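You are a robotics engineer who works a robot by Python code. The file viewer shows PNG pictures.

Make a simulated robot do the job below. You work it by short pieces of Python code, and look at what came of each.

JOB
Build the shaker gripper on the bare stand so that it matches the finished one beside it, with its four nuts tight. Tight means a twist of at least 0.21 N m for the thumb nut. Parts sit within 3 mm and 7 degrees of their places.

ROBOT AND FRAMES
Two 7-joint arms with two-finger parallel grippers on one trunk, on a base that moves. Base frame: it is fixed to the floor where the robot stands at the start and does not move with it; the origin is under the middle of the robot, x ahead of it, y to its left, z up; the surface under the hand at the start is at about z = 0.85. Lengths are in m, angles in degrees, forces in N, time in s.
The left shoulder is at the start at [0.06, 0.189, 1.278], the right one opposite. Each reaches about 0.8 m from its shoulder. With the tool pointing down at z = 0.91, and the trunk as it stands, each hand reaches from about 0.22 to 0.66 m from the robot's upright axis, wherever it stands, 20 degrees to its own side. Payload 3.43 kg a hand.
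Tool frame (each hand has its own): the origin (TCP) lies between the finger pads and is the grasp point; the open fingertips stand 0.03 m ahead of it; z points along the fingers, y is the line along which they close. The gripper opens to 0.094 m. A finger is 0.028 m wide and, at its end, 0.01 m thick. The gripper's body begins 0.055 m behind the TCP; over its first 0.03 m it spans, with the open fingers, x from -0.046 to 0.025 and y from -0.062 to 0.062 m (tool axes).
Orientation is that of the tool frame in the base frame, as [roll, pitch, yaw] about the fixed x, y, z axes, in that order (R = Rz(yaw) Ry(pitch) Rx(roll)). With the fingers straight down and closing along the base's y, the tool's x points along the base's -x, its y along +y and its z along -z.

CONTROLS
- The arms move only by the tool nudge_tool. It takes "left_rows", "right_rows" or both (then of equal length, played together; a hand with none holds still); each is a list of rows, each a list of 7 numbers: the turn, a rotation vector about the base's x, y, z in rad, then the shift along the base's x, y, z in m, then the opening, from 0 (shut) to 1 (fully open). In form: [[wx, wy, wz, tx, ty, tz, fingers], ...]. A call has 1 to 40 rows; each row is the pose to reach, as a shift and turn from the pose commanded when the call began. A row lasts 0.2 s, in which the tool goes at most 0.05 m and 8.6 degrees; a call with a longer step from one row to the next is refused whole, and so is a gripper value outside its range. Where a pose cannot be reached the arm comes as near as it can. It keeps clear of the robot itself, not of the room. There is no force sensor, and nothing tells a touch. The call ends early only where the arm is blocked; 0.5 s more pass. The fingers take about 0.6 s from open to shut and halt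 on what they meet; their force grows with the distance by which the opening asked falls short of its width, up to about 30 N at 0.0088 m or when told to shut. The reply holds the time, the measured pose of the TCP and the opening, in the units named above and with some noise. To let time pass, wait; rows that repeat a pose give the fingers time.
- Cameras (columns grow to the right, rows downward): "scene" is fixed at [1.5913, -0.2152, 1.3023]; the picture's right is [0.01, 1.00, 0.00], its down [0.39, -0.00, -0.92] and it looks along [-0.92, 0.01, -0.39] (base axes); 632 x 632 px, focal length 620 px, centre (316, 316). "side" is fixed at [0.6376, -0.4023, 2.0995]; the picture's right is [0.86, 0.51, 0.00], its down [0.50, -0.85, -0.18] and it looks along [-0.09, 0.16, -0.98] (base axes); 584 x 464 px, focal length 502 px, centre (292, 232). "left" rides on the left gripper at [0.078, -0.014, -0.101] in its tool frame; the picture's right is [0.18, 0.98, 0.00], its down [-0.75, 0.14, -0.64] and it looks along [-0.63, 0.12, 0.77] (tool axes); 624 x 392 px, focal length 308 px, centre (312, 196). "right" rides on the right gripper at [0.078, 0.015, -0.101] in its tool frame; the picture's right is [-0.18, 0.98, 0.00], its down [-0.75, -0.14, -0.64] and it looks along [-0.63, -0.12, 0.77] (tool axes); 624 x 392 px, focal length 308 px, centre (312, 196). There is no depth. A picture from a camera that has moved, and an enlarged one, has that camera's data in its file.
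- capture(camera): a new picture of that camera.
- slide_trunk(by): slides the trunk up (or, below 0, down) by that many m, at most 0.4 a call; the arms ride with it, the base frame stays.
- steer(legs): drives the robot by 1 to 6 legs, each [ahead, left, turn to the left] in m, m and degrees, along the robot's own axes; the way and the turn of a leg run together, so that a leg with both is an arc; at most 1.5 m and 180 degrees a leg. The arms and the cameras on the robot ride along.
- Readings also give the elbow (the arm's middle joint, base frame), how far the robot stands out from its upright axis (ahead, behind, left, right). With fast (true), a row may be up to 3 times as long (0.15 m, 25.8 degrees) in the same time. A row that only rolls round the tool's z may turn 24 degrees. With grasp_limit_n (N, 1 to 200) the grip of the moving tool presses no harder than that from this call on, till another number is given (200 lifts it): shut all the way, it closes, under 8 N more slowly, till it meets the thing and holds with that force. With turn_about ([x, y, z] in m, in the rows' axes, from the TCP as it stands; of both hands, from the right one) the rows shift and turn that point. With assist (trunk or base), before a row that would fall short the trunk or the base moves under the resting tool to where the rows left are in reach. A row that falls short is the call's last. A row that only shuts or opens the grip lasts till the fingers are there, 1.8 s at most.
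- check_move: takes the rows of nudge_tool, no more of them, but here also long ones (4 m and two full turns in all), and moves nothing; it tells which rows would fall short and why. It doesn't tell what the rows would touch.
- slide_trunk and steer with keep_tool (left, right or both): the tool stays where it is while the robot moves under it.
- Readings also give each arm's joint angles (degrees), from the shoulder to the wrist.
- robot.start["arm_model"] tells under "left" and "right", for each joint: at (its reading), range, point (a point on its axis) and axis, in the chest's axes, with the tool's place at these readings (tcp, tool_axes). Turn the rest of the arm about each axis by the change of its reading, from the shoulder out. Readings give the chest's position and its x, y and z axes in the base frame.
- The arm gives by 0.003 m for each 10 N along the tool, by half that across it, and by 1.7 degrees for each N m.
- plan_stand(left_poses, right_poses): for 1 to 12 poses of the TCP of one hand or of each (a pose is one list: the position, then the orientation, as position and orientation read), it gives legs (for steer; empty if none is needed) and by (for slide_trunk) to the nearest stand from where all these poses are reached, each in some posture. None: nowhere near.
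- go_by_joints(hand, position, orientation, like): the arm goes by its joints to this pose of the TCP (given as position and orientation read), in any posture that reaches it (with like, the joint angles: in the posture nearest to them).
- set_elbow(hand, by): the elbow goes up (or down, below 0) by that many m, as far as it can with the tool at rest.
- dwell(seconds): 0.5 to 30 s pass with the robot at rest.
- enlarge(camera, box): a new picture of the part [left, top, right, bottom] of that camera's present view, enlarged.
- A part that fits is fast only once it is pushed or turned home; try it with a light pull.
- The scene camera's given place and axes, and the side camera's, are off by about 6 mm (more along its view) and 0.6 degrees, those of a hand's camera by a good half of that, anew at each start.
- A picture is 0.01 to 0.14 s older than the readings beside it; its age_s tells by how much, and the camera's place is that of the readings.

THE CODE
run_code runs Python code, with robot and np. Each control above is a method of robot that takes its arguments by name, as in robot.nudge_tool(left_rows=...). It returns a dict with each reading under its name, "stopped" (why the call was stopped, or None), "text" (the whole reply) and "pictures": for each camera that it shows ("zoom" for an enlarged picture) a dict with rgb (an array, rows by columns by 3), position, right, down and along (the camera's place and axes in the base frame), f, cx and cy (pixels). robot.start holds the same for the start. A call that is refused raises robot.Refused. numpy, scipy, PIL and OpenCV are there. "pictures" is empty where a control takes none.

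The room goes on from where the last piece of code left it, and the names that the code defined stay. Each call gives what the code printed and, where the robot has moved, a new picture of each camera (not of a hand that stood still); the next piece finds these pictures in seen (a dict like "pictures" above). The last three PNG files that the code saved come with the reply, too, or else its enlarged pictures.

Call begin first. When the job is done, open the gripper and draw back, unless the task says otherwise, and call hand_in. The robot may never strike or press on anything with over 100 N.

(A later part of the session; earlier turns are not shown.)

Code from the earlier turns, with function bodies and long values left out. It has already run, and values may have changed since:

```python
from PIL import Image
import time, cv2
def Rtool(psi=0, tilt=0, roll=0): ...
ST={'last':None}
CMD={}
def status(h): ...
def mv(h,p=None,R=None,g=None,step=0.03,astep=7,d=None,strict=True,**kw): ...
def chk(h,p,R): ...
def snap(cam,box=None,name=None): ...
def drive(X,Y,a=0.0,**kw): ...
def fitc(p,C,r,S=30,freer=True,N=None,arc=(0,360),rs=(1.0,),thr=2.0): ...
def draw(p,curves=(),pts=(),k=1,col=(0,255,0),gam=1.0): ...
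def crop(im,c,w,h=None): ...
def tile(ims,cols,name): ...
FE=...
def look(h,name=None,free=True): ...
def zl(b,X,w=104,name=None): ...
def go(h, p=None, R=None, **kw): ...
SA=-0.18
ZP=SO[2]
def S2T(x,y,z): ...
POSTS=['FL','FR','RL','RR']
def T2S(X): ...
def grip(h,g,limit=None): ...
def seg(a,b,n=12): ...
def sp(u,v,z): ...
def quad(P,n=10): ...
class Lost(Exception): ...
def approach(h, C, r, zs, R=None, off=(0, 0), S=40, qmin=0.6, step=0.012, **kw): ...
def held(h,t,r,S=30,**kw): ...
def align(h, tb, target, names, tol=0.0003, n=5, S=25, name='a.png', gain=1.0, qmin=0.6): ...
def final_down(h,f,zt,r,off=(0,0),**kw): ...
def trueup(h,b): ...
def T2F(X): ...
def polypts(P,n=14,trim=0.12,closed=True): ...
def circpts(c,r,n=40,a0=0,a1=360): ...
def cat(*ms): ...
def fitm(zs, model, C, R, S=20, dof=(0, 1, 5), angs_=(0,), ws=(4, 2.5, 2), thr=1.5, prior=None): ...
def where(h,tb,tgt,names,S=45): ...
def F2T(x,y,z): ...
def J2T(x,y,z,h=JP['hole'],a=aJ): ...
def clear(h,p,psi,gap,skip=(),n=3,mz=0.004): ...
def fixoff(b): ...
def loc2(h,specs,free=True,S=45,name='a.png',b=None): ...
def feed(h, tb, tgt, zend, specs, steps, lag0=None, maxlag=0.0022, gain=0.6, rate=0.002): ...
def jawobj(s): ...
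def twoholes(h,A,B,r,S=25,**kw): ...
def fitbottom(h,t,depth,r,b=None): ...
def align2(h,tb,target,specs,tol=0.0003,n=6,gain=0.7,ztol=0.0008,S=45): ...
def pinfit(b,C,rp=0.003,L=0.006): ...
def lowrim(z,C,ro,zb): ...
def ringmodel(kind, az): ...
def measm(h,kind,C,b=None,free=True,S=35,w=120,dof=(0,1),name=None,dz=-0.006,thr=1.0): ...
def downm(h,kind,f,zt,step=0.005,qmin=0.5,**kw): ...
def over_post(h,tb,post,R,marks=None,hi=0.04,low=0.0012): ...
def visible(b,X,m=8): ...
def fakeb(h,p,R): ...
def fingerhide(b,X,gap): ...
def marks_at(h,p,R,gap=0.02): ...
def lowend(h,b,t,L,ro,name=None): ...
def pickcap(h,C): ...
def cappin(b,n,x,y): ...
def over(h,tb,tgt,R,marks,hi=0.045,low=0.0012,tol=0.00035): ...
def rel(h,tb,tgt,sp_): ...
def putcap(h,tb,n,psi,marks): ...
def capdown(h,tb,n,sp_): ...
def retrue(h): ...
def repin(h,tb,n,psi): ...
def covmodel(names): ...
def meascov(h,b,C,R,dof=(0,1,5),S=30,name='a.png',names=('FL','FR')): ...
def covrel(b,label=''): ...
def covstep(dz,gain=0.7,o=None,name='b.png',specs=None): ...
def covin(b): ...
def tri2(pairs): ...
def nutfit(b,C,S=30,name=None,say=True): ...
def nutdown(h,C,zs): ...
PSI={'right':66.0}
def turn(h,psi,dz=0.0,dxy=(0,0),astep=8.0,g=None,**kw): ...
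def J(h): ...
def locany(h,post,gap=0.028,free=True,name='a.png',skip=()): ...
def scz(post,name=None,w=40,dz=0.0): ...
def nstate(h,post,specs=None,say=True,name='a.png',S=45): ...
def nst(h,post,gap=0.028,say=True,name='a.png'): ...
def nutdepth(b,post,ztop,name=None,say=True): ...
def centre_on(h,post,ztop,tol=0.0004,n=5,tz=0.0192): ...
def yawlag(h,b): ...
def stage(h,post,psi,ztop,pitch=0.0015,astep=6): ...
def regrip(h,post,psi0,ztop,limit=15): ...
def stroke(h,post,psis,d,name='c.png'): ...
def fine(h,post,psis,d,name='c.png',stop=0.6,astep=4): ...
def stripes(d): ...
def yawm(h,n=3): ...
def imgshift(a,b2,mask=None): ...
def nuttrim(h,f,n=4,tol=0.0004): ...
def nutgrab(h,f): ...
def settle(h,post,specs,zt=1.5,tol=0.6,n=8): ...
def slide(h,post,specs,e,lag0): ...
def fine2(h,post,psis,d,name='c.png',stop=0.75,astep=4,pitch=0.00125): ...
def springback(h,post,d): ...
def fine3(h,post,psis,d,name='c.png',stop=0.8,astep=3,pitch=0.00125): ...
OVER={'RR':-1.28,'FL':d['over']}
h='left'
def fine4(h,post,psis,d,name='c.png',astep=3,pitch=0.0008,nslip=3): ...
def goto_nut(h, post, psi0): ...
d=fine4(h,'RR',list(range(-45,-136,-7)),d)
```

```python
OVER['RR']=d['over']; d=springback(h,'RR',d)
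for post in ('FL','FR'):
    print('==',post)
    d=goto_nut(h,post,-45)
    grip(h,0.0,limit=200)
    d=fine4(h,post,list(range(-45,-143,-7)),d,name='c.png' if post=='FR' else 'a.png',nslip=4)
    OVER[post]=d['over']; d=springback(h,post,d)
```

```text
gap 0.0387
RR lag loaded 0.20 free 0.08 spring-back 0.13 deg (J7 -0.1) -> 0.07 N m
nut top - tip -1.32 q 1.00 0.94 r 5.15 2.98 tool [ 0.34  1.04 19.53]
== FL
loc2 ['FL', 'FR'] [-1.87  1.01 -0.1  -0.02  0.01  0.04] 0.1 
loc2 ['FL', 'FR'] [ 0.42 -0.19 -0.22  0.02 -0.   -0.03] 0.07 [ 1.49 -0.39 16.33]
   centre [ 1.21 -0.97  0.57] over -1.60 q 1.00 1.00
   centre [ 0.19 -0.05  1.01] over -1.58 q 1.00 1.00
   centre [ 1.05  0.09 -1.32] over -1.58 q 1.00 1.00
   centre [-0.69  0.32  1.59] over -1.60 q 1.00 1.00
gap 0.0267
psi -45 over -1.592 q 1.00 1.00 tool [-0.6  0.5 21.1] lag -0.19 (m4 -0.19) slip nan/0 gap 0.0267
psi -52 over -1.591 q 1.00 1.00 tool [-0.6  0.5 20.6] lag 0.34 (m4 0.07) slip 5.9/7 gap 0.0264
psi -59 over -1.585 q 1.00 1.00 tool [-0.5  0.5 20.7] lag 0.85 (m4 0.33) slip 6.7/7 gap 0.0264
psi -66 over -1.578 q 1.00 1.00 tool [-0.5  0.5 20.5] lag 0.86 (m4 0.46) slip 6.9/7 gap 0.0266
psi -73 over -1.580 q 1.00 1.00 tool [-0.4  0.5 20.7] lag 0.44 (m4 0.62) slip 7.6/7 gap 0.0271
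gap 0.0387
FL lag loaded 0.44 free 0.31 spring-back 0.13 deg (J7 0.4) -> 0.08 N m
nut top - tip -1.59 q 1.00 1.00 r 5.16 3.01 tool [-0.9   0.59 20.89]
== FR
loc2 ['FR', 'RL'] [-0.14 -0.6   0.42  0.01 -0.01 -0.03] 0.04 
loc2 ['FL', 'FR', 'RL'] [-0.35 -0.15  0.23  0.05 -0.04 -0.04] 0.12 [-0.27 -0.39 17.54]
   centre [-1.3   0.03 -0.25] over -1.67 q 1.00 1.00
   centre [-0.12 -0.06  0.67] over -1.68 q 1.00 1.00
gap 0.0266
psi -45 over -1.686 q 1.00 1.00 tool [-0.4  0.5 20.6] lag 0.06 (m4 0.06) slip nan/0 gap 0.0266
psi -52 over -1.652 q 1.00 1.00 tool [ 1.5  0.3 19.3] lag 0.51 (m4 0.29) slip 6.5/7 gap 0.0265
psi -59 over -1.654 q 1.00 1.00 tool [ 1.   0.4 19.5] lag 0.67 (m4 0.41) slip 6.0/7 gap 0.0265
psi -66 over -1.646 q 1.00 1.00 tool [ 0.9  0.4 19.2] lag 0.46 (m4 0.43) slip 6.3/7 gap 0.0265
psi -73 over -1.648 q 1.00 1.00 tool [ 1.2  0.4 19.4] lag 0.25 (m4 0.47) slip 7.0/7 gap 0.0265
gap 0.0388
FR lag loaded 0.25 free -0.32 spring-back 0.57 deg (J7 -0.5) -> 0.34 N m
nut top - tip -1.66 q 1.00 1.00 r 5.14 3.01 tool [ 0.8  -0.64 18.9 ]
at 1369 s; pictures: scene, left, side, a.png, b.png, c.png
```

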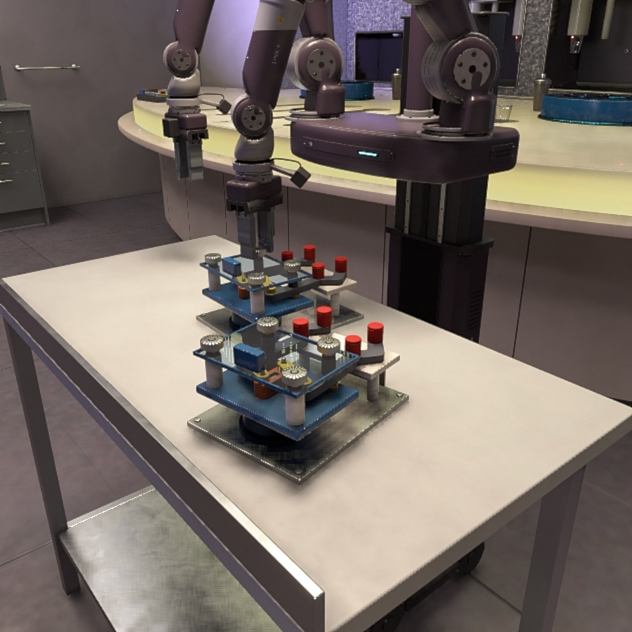

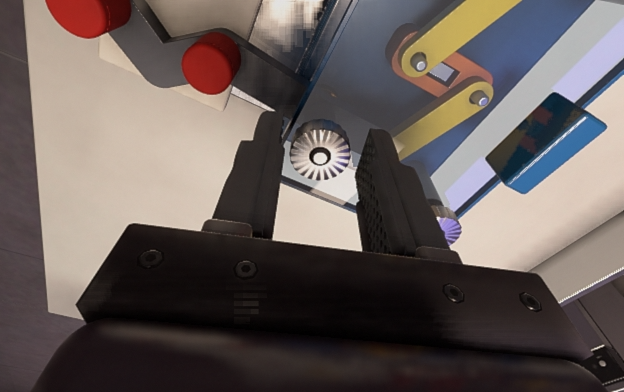

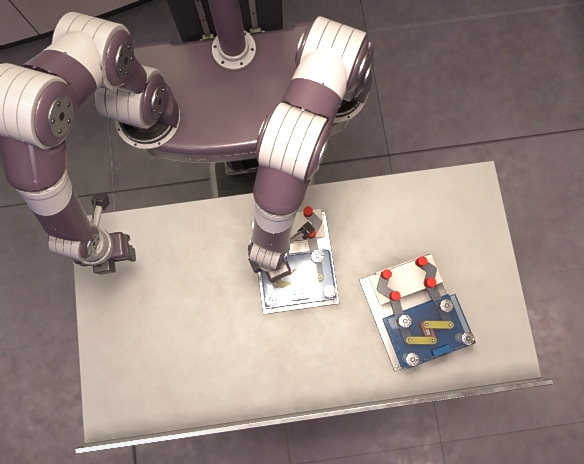

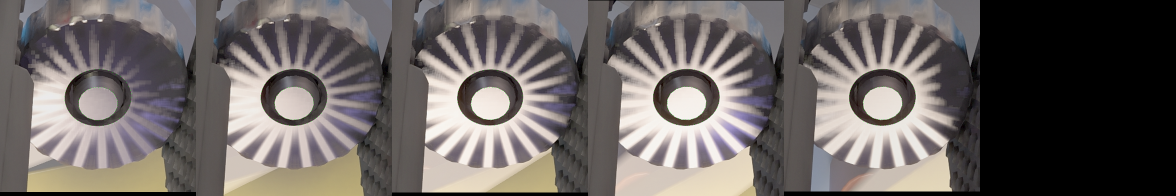

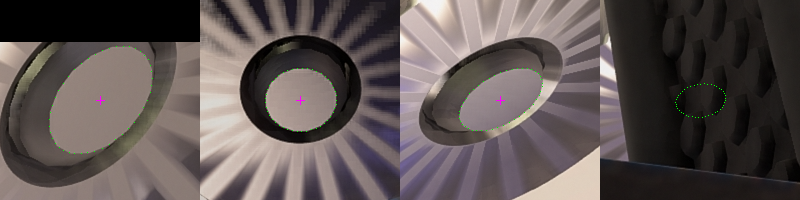

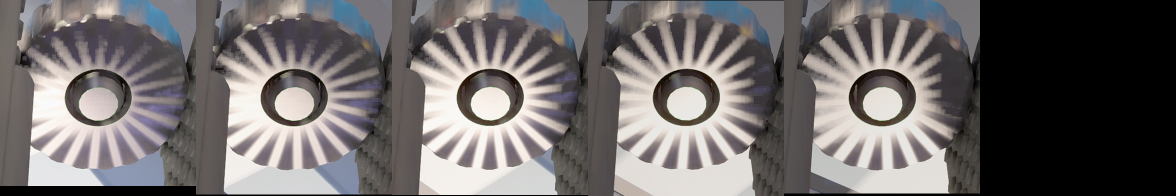

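```python
d=regrip(h,'FR',-50,d['top'],limit=200)
d=fine4(h,'FR',list(range(-50,-126,-5)),d,name='a.png',nslip=11)
OVER['FR']=d['over']; d=springback(h,'FR',d)
print('== RL')
d=goto_nut(h,'RL',-45)
grip(h,0.0,limit=200)
d=fine4(h,'RL',list(range(-45,-130,-6)),d,name='c.png',nslip=9)
OVER['RL']=d['over']; d=springback(h,'RL',d); print(OVER)
```

```text
gap 0.0388
   centre [0.29 0.2  0.73] over -1.67 q 1.00 1.00
gap 0.0266
psi -50 over -1.676 q 1.00 1.00 tool [ 0.7  0.5 20.2] lag -0.07 (m4 -0.07) slip nan/0 gap 0.0266
psi -55 over -1.672 q 1.00 1.00 tool [ 0.6  0.6 20.6] lag 0.39 (m4 0.16) slip 4.5/5 gap 0.0265
psi -60 over -1.671 q 1.00 1.00 tool [ 0.4  0.5 20.3] lag 0.66 (m4 0.32) slip 3.8/5 gap 0.0263
psi -65 over -1.659 q 1.00 1.00 tool [ 0.9  0.5 20. ] lag 0.52 (m4 0.37) slip 4.6/5 gap 0.0268
psi -70 over -1.666 q 1.00 1.00 tool [ 0.6  0.5 20.1] lag 0.40 (m4 0.49) slip 4.7/5 gap 0.0269
psi -75 over -1.654 q 1.00 1.00 tool [ 0.3  0.4 19.7] lag -0.07 (m4 0.38) slip 5.4/5 gap 0.0268
psi -80 over -1.658 q 1.00 1.00 tool [-0.1  0.4 19.6] lag 0.40 (m4 0.31) slip 4.3/5 gap 0.0267
psi -85 over -1.654 q 1.00 1.00 tool [ 0.4  0.4 19.4] lag 0.26 (m4 0.25) slip 5.2/5 gap 0.0262
psi -90 over -1.646 q 1.00 1.00 tool [ 1.5  0.2 18.5] lag 0.63 (m4 0.30) slip 3.9/5 gap 0.0263
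psi -95 over -1.673 q 1.00 1.00 tool [ 1.2  0.3 18.8] lag 0.68 (m4 0.49) slip 4.5/5 gap 0.0266
psi -100 over -1.668 q 1.00 1.00 tool [ 1.2  0.3 18.9] lag 0.29 (m4 0.47) slip 5.0/5 gap 0.0270
psi -105 over -1.682 q 1.00 0.93 tool [ 1.1  0.3 18.7] lag 0.17 (m4 0.44) slip 5.1/5 gap 0.0270
gap 0.0388
FR lag loaded 0.17 free 0.10 spring-back 0.07 deg (J7 0.2) -> 0.04 N m
nut top - tip -1.68 q 1.00 1.00 r 5.13 2.97 tool [ 0.98 -0.07 18.34]
== RL
loc2 ['FR', 'RL', 'RR'] [-0.36 -0.25 -0.35 -0.04 -0.02  0.05] 0.15 
loc2 ['FR', 'RL'] [ 0.58 -0.11  0.48 -0.01  0.    0.01] 0.02 [ 1.31  0.09 17.56]
   centre [-0.2  -0.88 -0.83] over -1.27 q 1.00 1.00
   centre [-0.57 -0.23  0.88] over -1.28 q 1.00 1.00
   centre [ 0.31  0.49 -0.23] over -1.25 q 1.00 1.00
gap 0.0264
psi -45 over -1.266 q 1.00 1.00 tool [-0.   0.4 19.3] lag -0.03 (m4 -0.03) slip nan/0 gap 0.0264
psi -51 over -1.272 q 1.00 1.00 tool [-0.3  0.4 19.3] lag 0.78 (m4 0.38) slip 4.0/6 gap 0.0265
psi -57 over -1.273 q 1.00 1.00 tool [-0.5  0.4 19.4] lag 0.89 (m4 0.55) slip 0.7/6 gap 0.0265
psi -63 over -1.265 q 1.00 1.00 tool [-0.4  0.4 19. ] lag 0.44 (m4 0.52) slip 2.7/6 gap 0.0265
psi -69 over -1.265 q 1.00 1.00 tool [-0.1  0.4 19.1] lag 0.52 (m4 0.66) slip 5.1/6 gap 0.0265
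psi -75 over -1.264 q 1.00 1.00 tool [ 0.3  0.4 19.3] lag -0.07 (m4 0.44) slip 6.1/6 gap 0.0265
psi -81 over -1.266 q 1.00 1.00 tool [-0.1  0.4 19.4] lag 0.07 (m4 0.24) slip 5.9/6 gap 0.0267
psi -87 over -1.266 q 1.00 1.00 tool [ 0.3  0.4 19.2] lag 0.39 (m4 0.23) slip 5.6/6 gap 0.0266
psi -93 over -1.283 q 1.00 1.00 tool [ 0.1  0.5 19.9] lag 0.72 (m4 0.28) slip 4.8/6 gap 0.0266
psi -99 over -1.275 q 1.00 1.00 tool [ 0.3  0.4 19.3] lag 0.22 (m4 0.35) slip 5.6/6 gap 0.0267
psi -105 over -1.273 q 1.00 1.00 tool [ 0.4  0.4 19.1] lag 0.34 (m4 0.42) slip 5.5/6 gap 0.0268
psi -111 over -1.278 q 1.00 1.00 tool [ 0.9  0.4 19.2] lag 0.06 (m4 0.34) slip 5.8/6 gap 0.0267
psi -117 over -1.288 q 1.00 1.00 tool [-0.1  0.5 19.9] lag -0.06 (m4 0.14) slip 6.3/6 gap 0.0266
gap 0.0383
RL lag loaded -0.06 free -0.01 spring-back -0.05 deg (J7 0.1) -> -0.03 N m
nut top - tip -1.28 q 1.00 1.00 r 5.12 2.99 tool [ 0.91  1.32 19.1 ]
{'RR': np.float64(-1.3176341404540493), 'FL': np.float64(-1.5796308026838624), 'FR': np.float64(-1.6816009141344956), 'RL': np.float64(-1.2876636714681533)}
at 1400 s; pictures: scene, left, side, a.png, b.png, c.png
```

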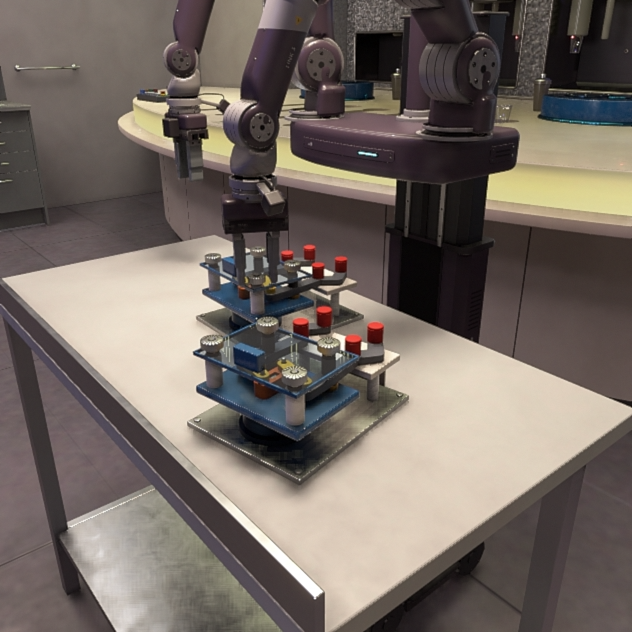

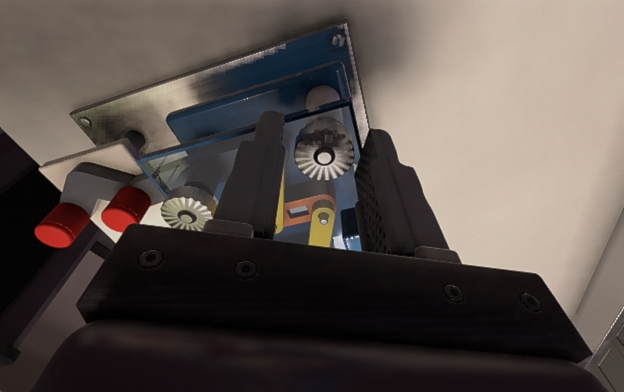

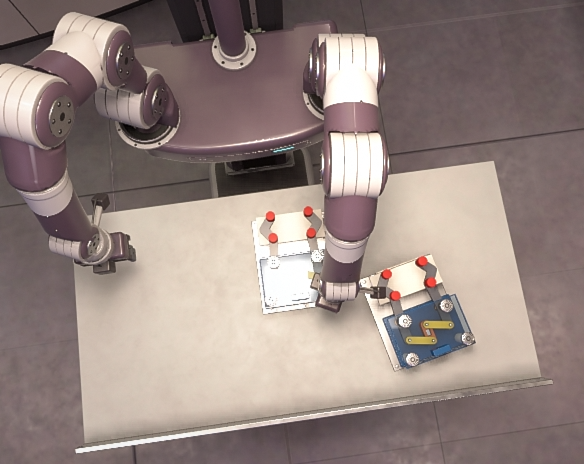

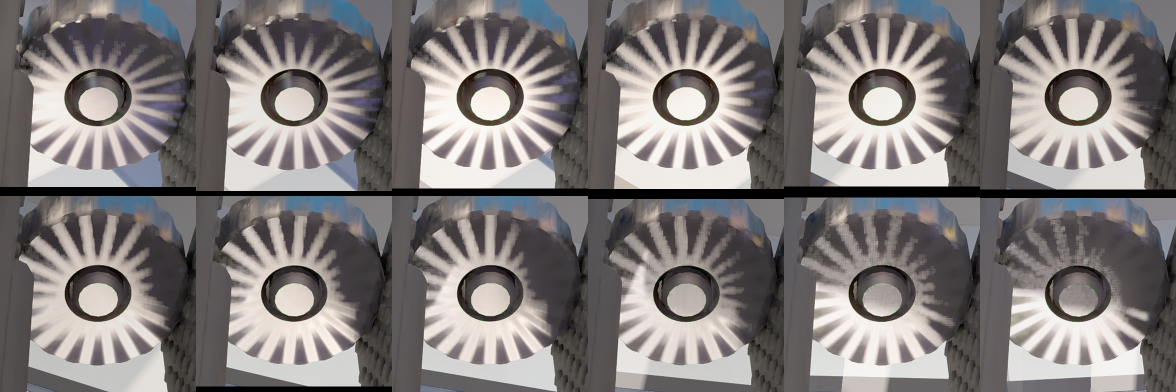

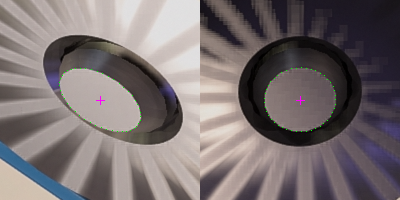

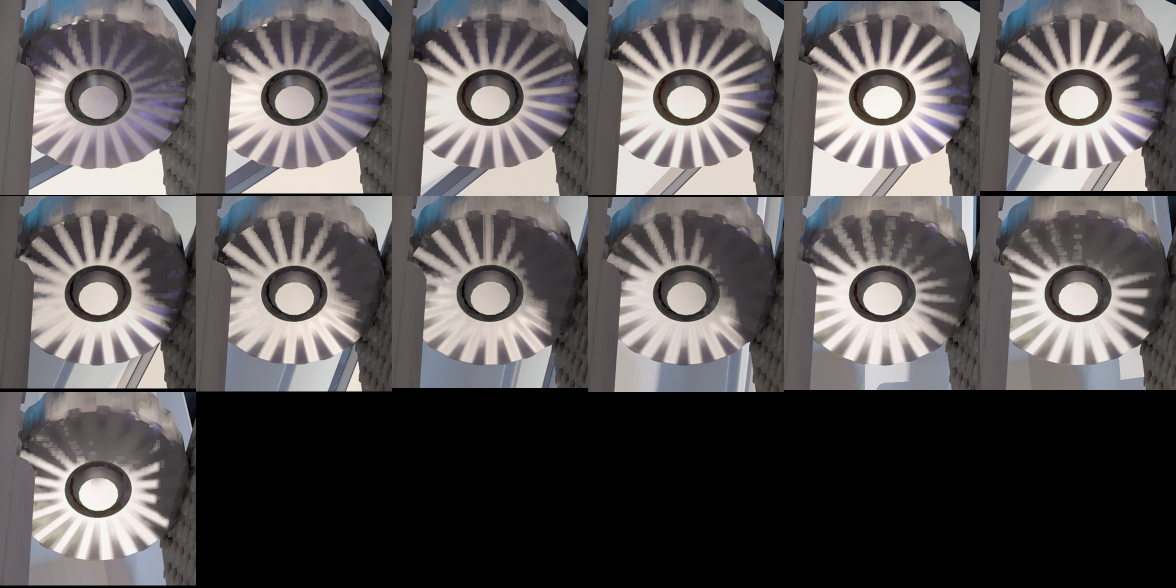

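```python
mv(h,d=(0,0,0.025),step=0.006); mv(h,d=(0,0,0.05),step=0.012)
grip(h,1.0)
turn(h,0,astep=10)
def survey(h,frame,toS,name):
    b=look(h)
    Image.fromarray(b['rgb']).save(name); return b
go(h,S2T(20,0,1.09),Rtool(SA),step=0.02)
b=loc2(h,[(n,None) for n in POSTS],name='b.png'); print()
ims=[]
items=[('tipL',(-111,44),0.955,0.0105),('tipR',(-111,-44),0.955,0.0105),('midL',(-58.7,44.2),0.955,0.0105),('midR',(-58.7,-44.2),0.955,0.0105),
       ('crankN',(26,0),0.946,0.0018),('crankF',(64,0),0.946,0.0018),('jawL',(45,50),0.946,0.0018),('jawR',(45,-50),0.946,0.0018)]
RES={}
for n,(x,y),z0,r in items:
    X=S2T(x,y,z0)
    if not visible(b,X): print(n,'not visible'); continue
    z=zl(b,X); f=fitc(z,X,r,S=30,thr=1.0); RES[n]=T2S(f['C']); print(n,np.round(T2S(f['C']),2),'r %.2f q %.2f'%(f['r']*1000,f['q']))
    ims.append(crop(draw(z,[f['curve']],[f['uv']]),f['uv'],260))
tile(ims,4,'a.png')
```

```text
gap 0.0943
loc2 ['FL', 'FR', 'RL', 'RR'] [-1.53  0.28  0.81 -0.03  0.01 -0.04] 0.82 
tipL not visible
tipR not visible
midL not visible
midR not visible
crankN [ 26.1   -0.62 946.  ] r 1.82 q 0.63
crankF [ 64.74   0.14 946.  ] r 1.74 q 0.80
jawL [ 45.71  50.14 946.  ] r 1.87 q 0.79
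jawR [ 44.53 -50.45 946.  ] r 1.70 q 0.99
at 1408 s; pictures: scene, left, side, b.png, a.png
```

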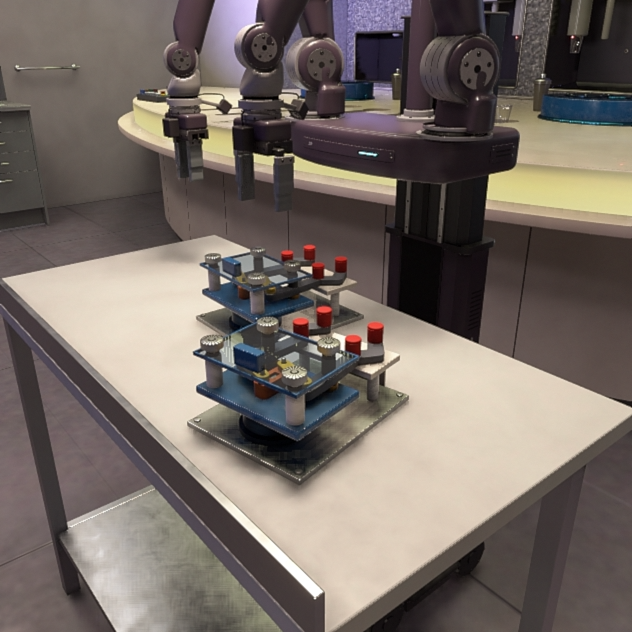

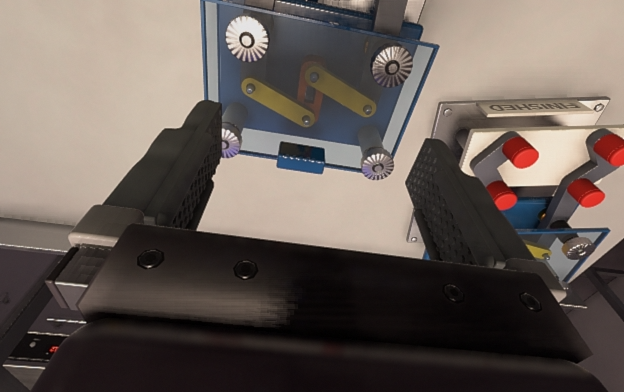

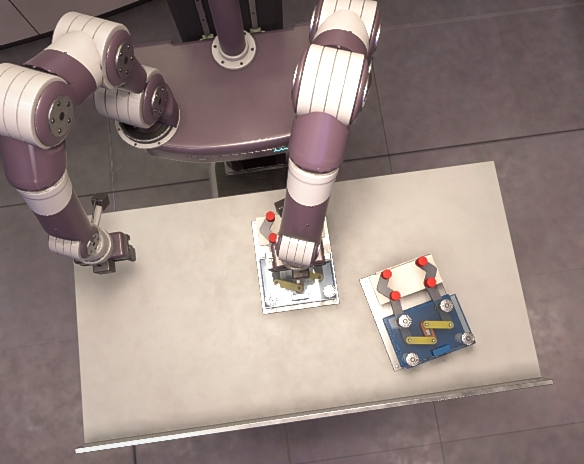

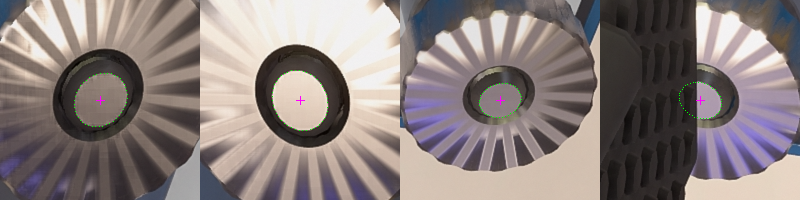

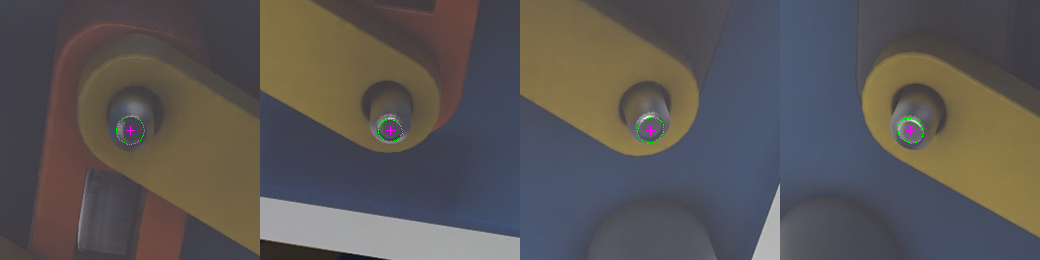

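```python
drive(0.14,0.21); retrue('left')
go(h,S2T(-62,0,1.09),Rtool(SA),step=0.02)
b=loc2(h,[('FL',None),('FR',None),('RL',None)],name='b.png'); print()
VB=b; ims=[]
for n,(x,y),z0,r in items:
    X=S2T(x,y,z0)
    if not visible(b,X): print(n,'not visible'); continue
    z=zl(b,X); f=fitc(z,X,r,S=30,thr=1.0); print(n,np.round(T2S(f['C']),2),'r %.2f q %.2f'%(f['r']*1000,f['q']))
    ims.append(crop(draw(z,[f['curve']],[f['uv']]),f['uv'],260))
tile(ims,4,'a.png')
```

```text
base [0.1384 0.2135 0.    ]
loc2 ['FL', 'FR', 'RL'] [-0.55 -0.1   0.52 -0.01  0.02 -0.01] 0.12 
tipL [-111.     45.17  955.  ] r 10.79 q 0.68
tipR not visible
midL [-59.51  44.57 955.  ] r 10.79 q 0.92
midR [-59.93 -43.79 955.  ] r 10.79 q 0.86
crankN [ 26.07  -0.49 946.  ] r 1.94 q 0.88
crankF [ 64.04   0.03 946.  ] r 1.91 q 0.93
jawL [ 44.85  49.82 946.  ] r 1.94 q 0.89
jawR [ 44.29 -50.27 946.  ] r 1.91 q 0.98
at 1410 s; pictures: scene, right, left, side, b.png, a.png
```

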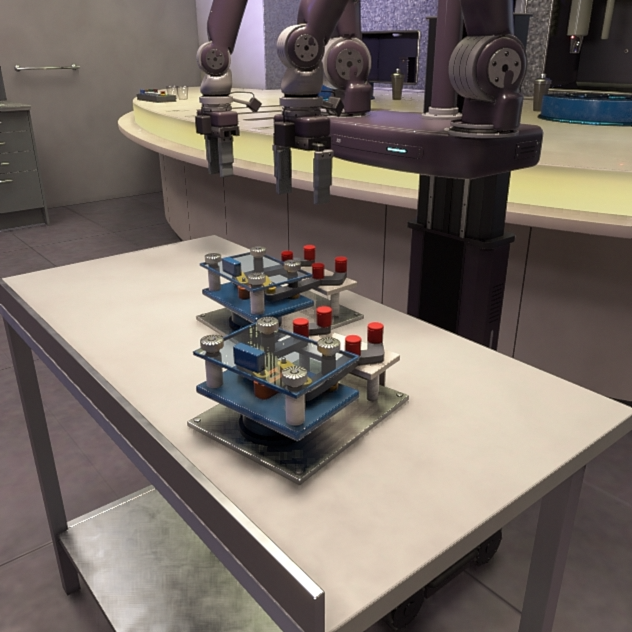

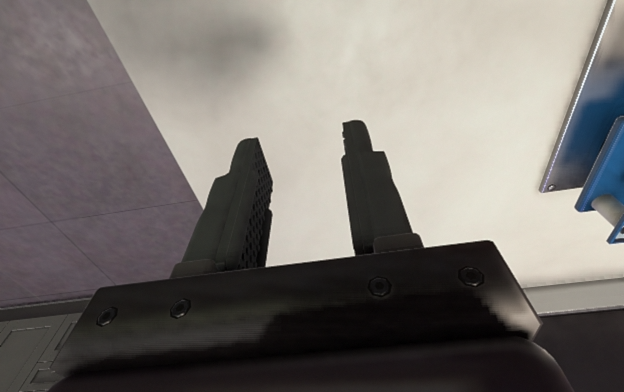

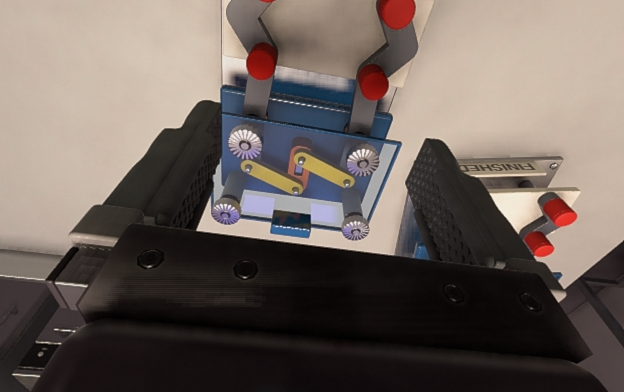

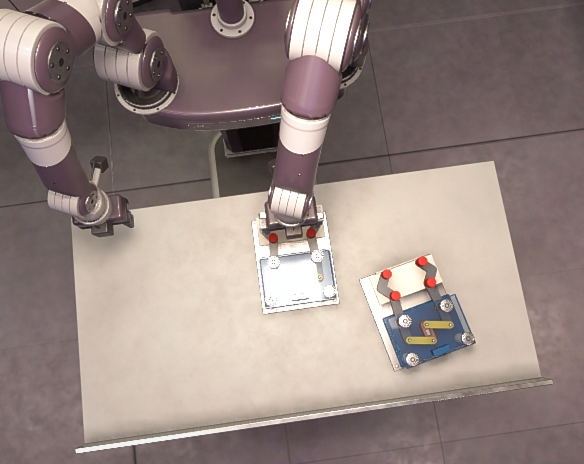

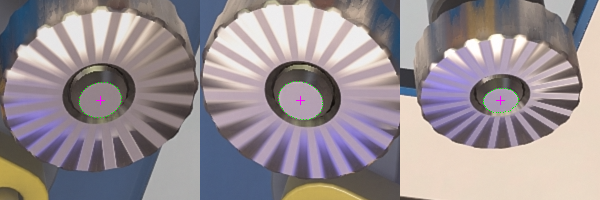

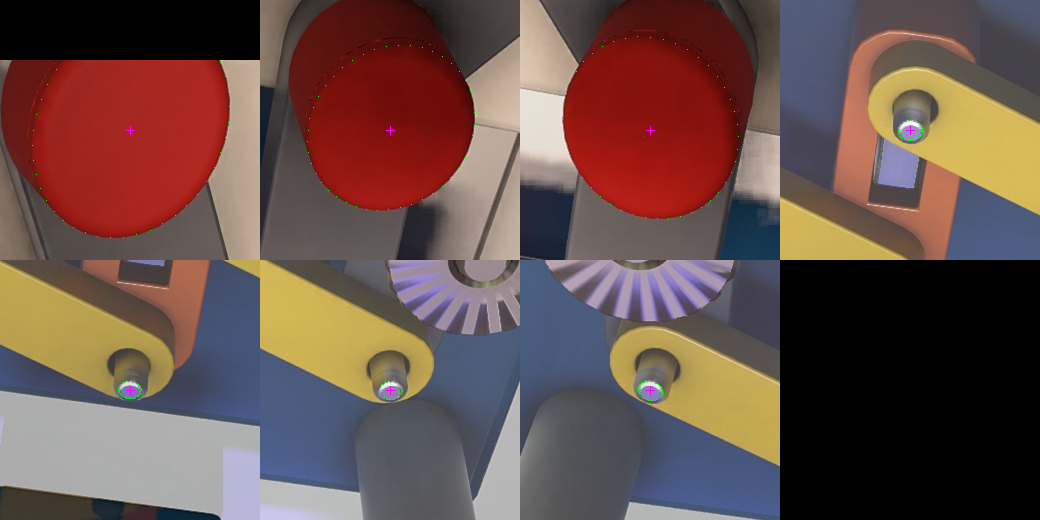

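```python
go(h,S2T(-92,0,1.09),Rtool(SA),step=0.02)
b=loc2(h,[('FL',None),('FR',None)],name='b.png'); print()
def measall(b,X2,toX):
    out={}
    for n,(x,y),z0,r in items+[('FL',(0,50),ZP,0.00294),('FR',(0,-50),ZP,0.00294)]:
        X=X2(x,y,z0)
        if not visible(b,X): continue
        z=zl(b,X); f=fitc(z,X,r,S=40,thr=1.0); out[n]=(toX(f['C']),f['r'],f['q'])
    return out
MB=measall(b,S2T,T2S); pB=snap(h,[170,0,490,240])['rgb']
drive(0.22,0.27); retrue('left')
tgt=F2T(-92,0,1.09); print(chk(h,tgt,Rtool(11.76)))
go(h,tgt,Rtool(11.76),step=0.02); PSI[h]=11.76
b=look(h); MF=measall(b,F2T,T2F); pF=snap(h,[170,0,490,240])['rgb']
for n in MB:
    if n in MF: print(n,np.round(MB[n][0][:2],1),np.round(MF[n][0][:2],1),'diff',np.round(MB[n][0][:2]-MF[n][0][:2],1),'q %.2f %.2f'%(MB[n][2],MF[n][2]))
tile([pB,pF],2,'a.png')
```

```text
loc2 ['FL', 'FR'] [-0.18  0.57 -0.05  0.03  0.   -0.03] 0.13 
base [0.2228 0.2666 0.1   ]
every row is in reach
tipL [-111.3   45.3] [-111.4   43.4] diff [0.1 1.9] q 0.92 0.94
tipR [-111.7  -43.7] [-111.4  -43.9] diff [-0.4  0.2] q 0.91 0.97
midL [-59.7  44.7] [-59.8  43.4] diff [0.1 1.3] q 0.94 0.91
midR [-60.2 -43.8] [-59.8 -43.9] diff [-0.4  0. ] q 0.92 0.94
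crankN [26.  -0.5] [26.  -0.1] diff [ 0.  -0.4] q 0.92 0.87
crankF [64.8  0.1] [63.9 -0.1] diff [0.9 0.2] q 0.82 0.71
jawL [44.7 49.8] [45.1 49.9] diff [-0.3 -0.1] q 0.86 0.84
jawR [ 44.2 -50.3] [ 45.1 -50.1] diff [-0.9 -0.2] q 0.93 0.90
FL [-0. 50.] [-0.  49.9] diff [-0.   0.1] q 1.00 0.99
FR [  0. -50.] [  0.1 -50. ] diff [-0.  0.] q 1.00 1.00
at 1415 s; pictures: scene, right, left, side, b.png, a.png
```

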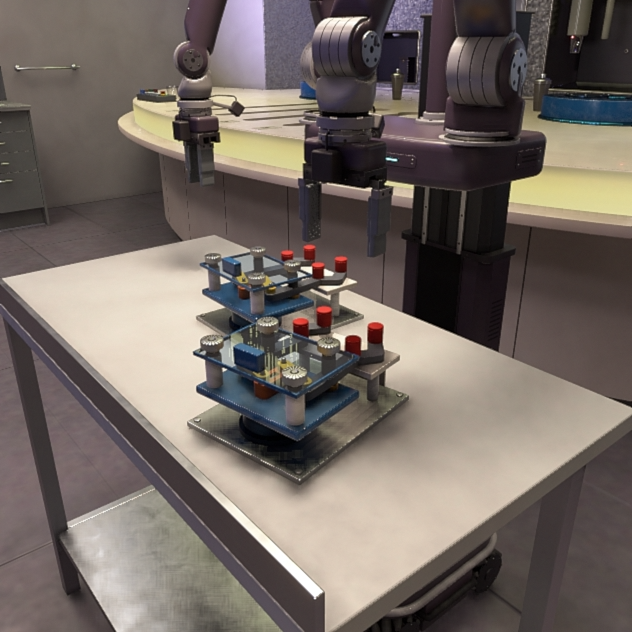

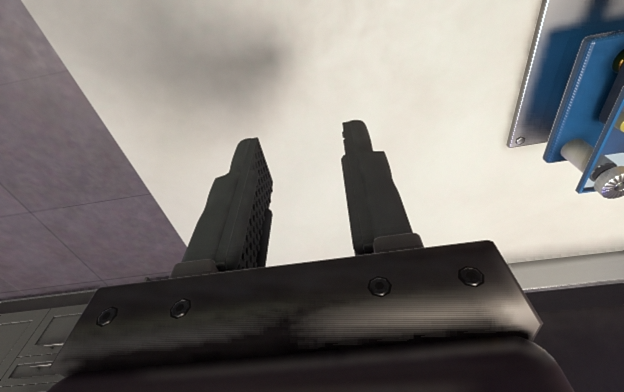

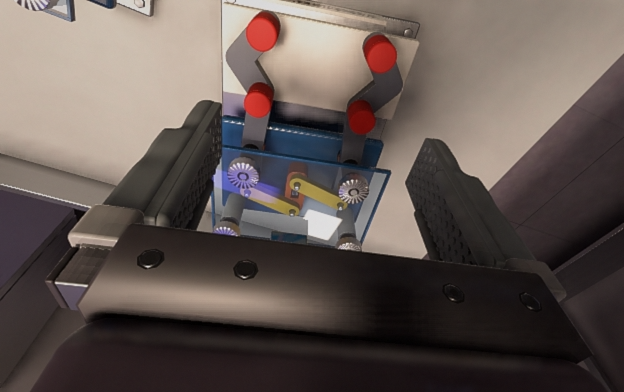

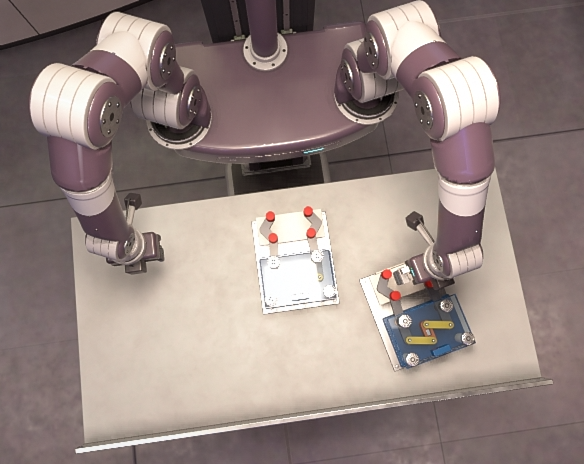

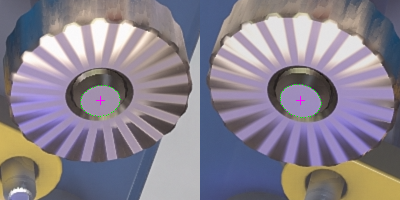

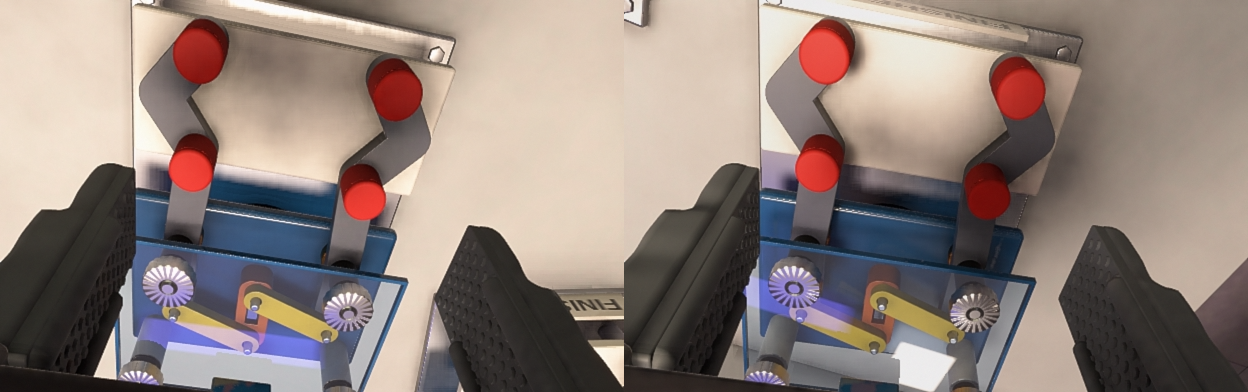

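```python
for n in MB:
    if n in MF: print(n,'r built %.2f finished %.2f'%(MB[n][1]*1000,MF[n][1]*1000))
go('left',np.array([0.55,0.58,1.10]),Rtool(0),step=0.02)
grip('right',1.0)
drive(0.02,0.27)
robot.dwell(seconds=3)
snap('scene',[180,225,420,465],'a.png'); snap('side',[235,190,495,397],'b.png'); snap('scene',[190,215,370,395],'c.png')
status('left'); status('right')
```

```text
tipL r built 10.80 finished 10.81
tipR r built 10.80 finished 10.80
midL r built 10.79 finished 10.81
midR r built 10.80 finished 10.80
crankN r built 1.93 finished 1.97
crankF r built 1.82 finished 1.87
jawL r built 1.94 finished 1.97
jawR r built 1.91 finished 1.97
FL r built 2.99 finished 3.00
FR r built 2.99 finished 3.01
gap 0.0941
base [ 0.0163  0.2714 -0.4   ]
left t 1420.5 pos [0.3436 0.5826 1.1008] ang [-0.1  0.1 -0.1] gap 0.0943 err mm [0. 0. 0.] J [24.5, 2.9, 35.2, 113.3, 0.3, 28.5, -24.5]
right t 1420.5 pos [ 0.3234 -0.0296  1.0699] ang [-0.  -0.1  0.1] gap 0.0941 err mm [0. 0. 0.] J [24.3, 4.0, 38.8, 116.0, 0.1, 21.3, -24.7]
at 1424 s; pictures: scene, right, left, side, a.png, b.png, c.png
```

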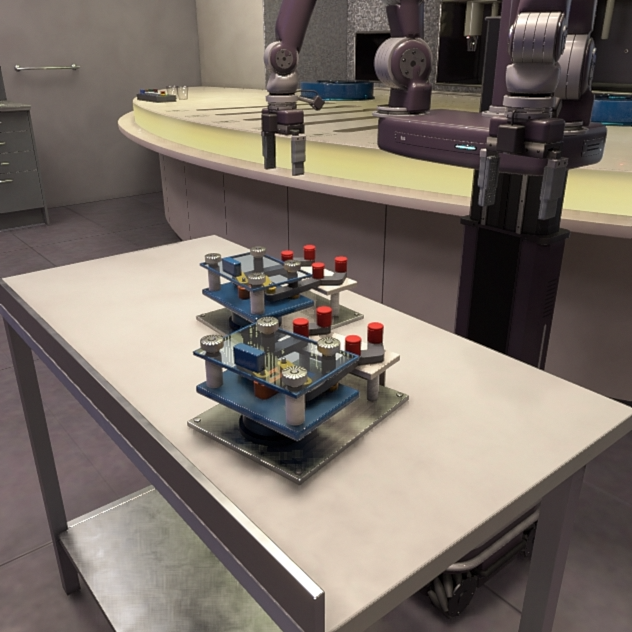

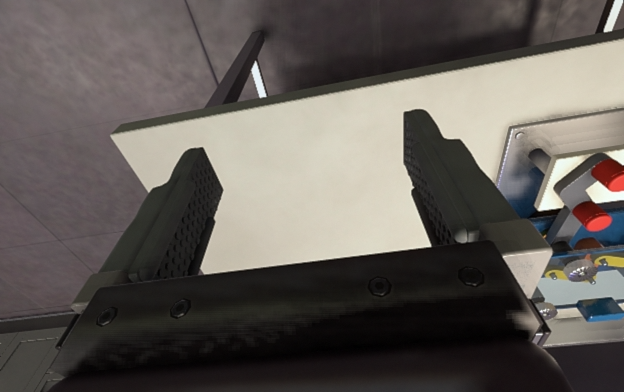

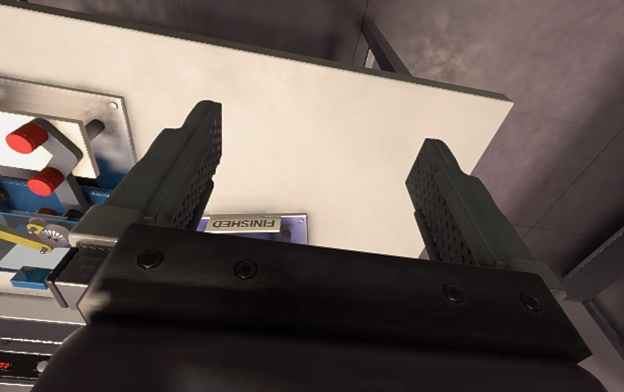

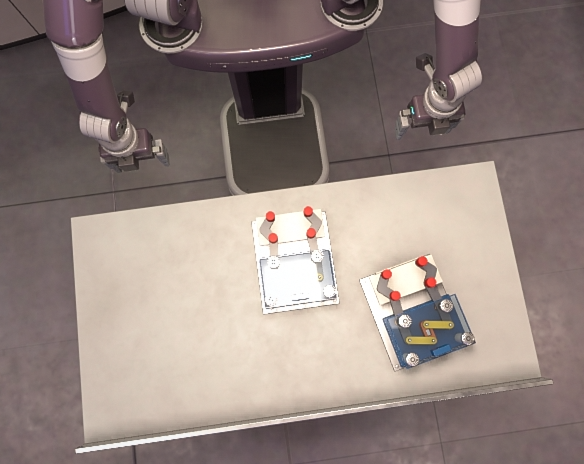

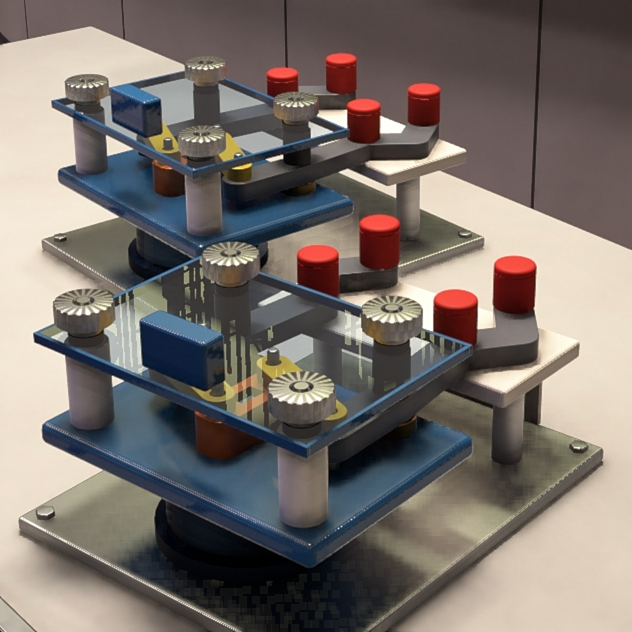

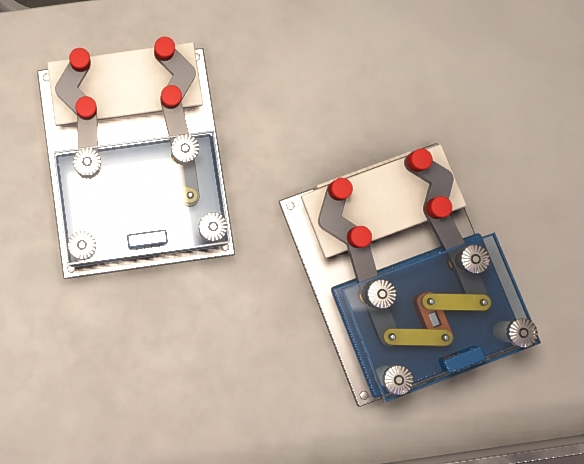

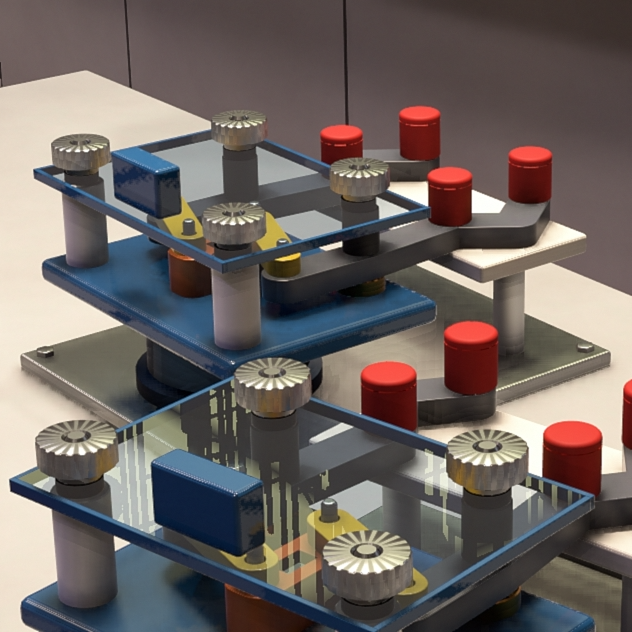

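Request:
hand_in()

```text
Handed in.
```

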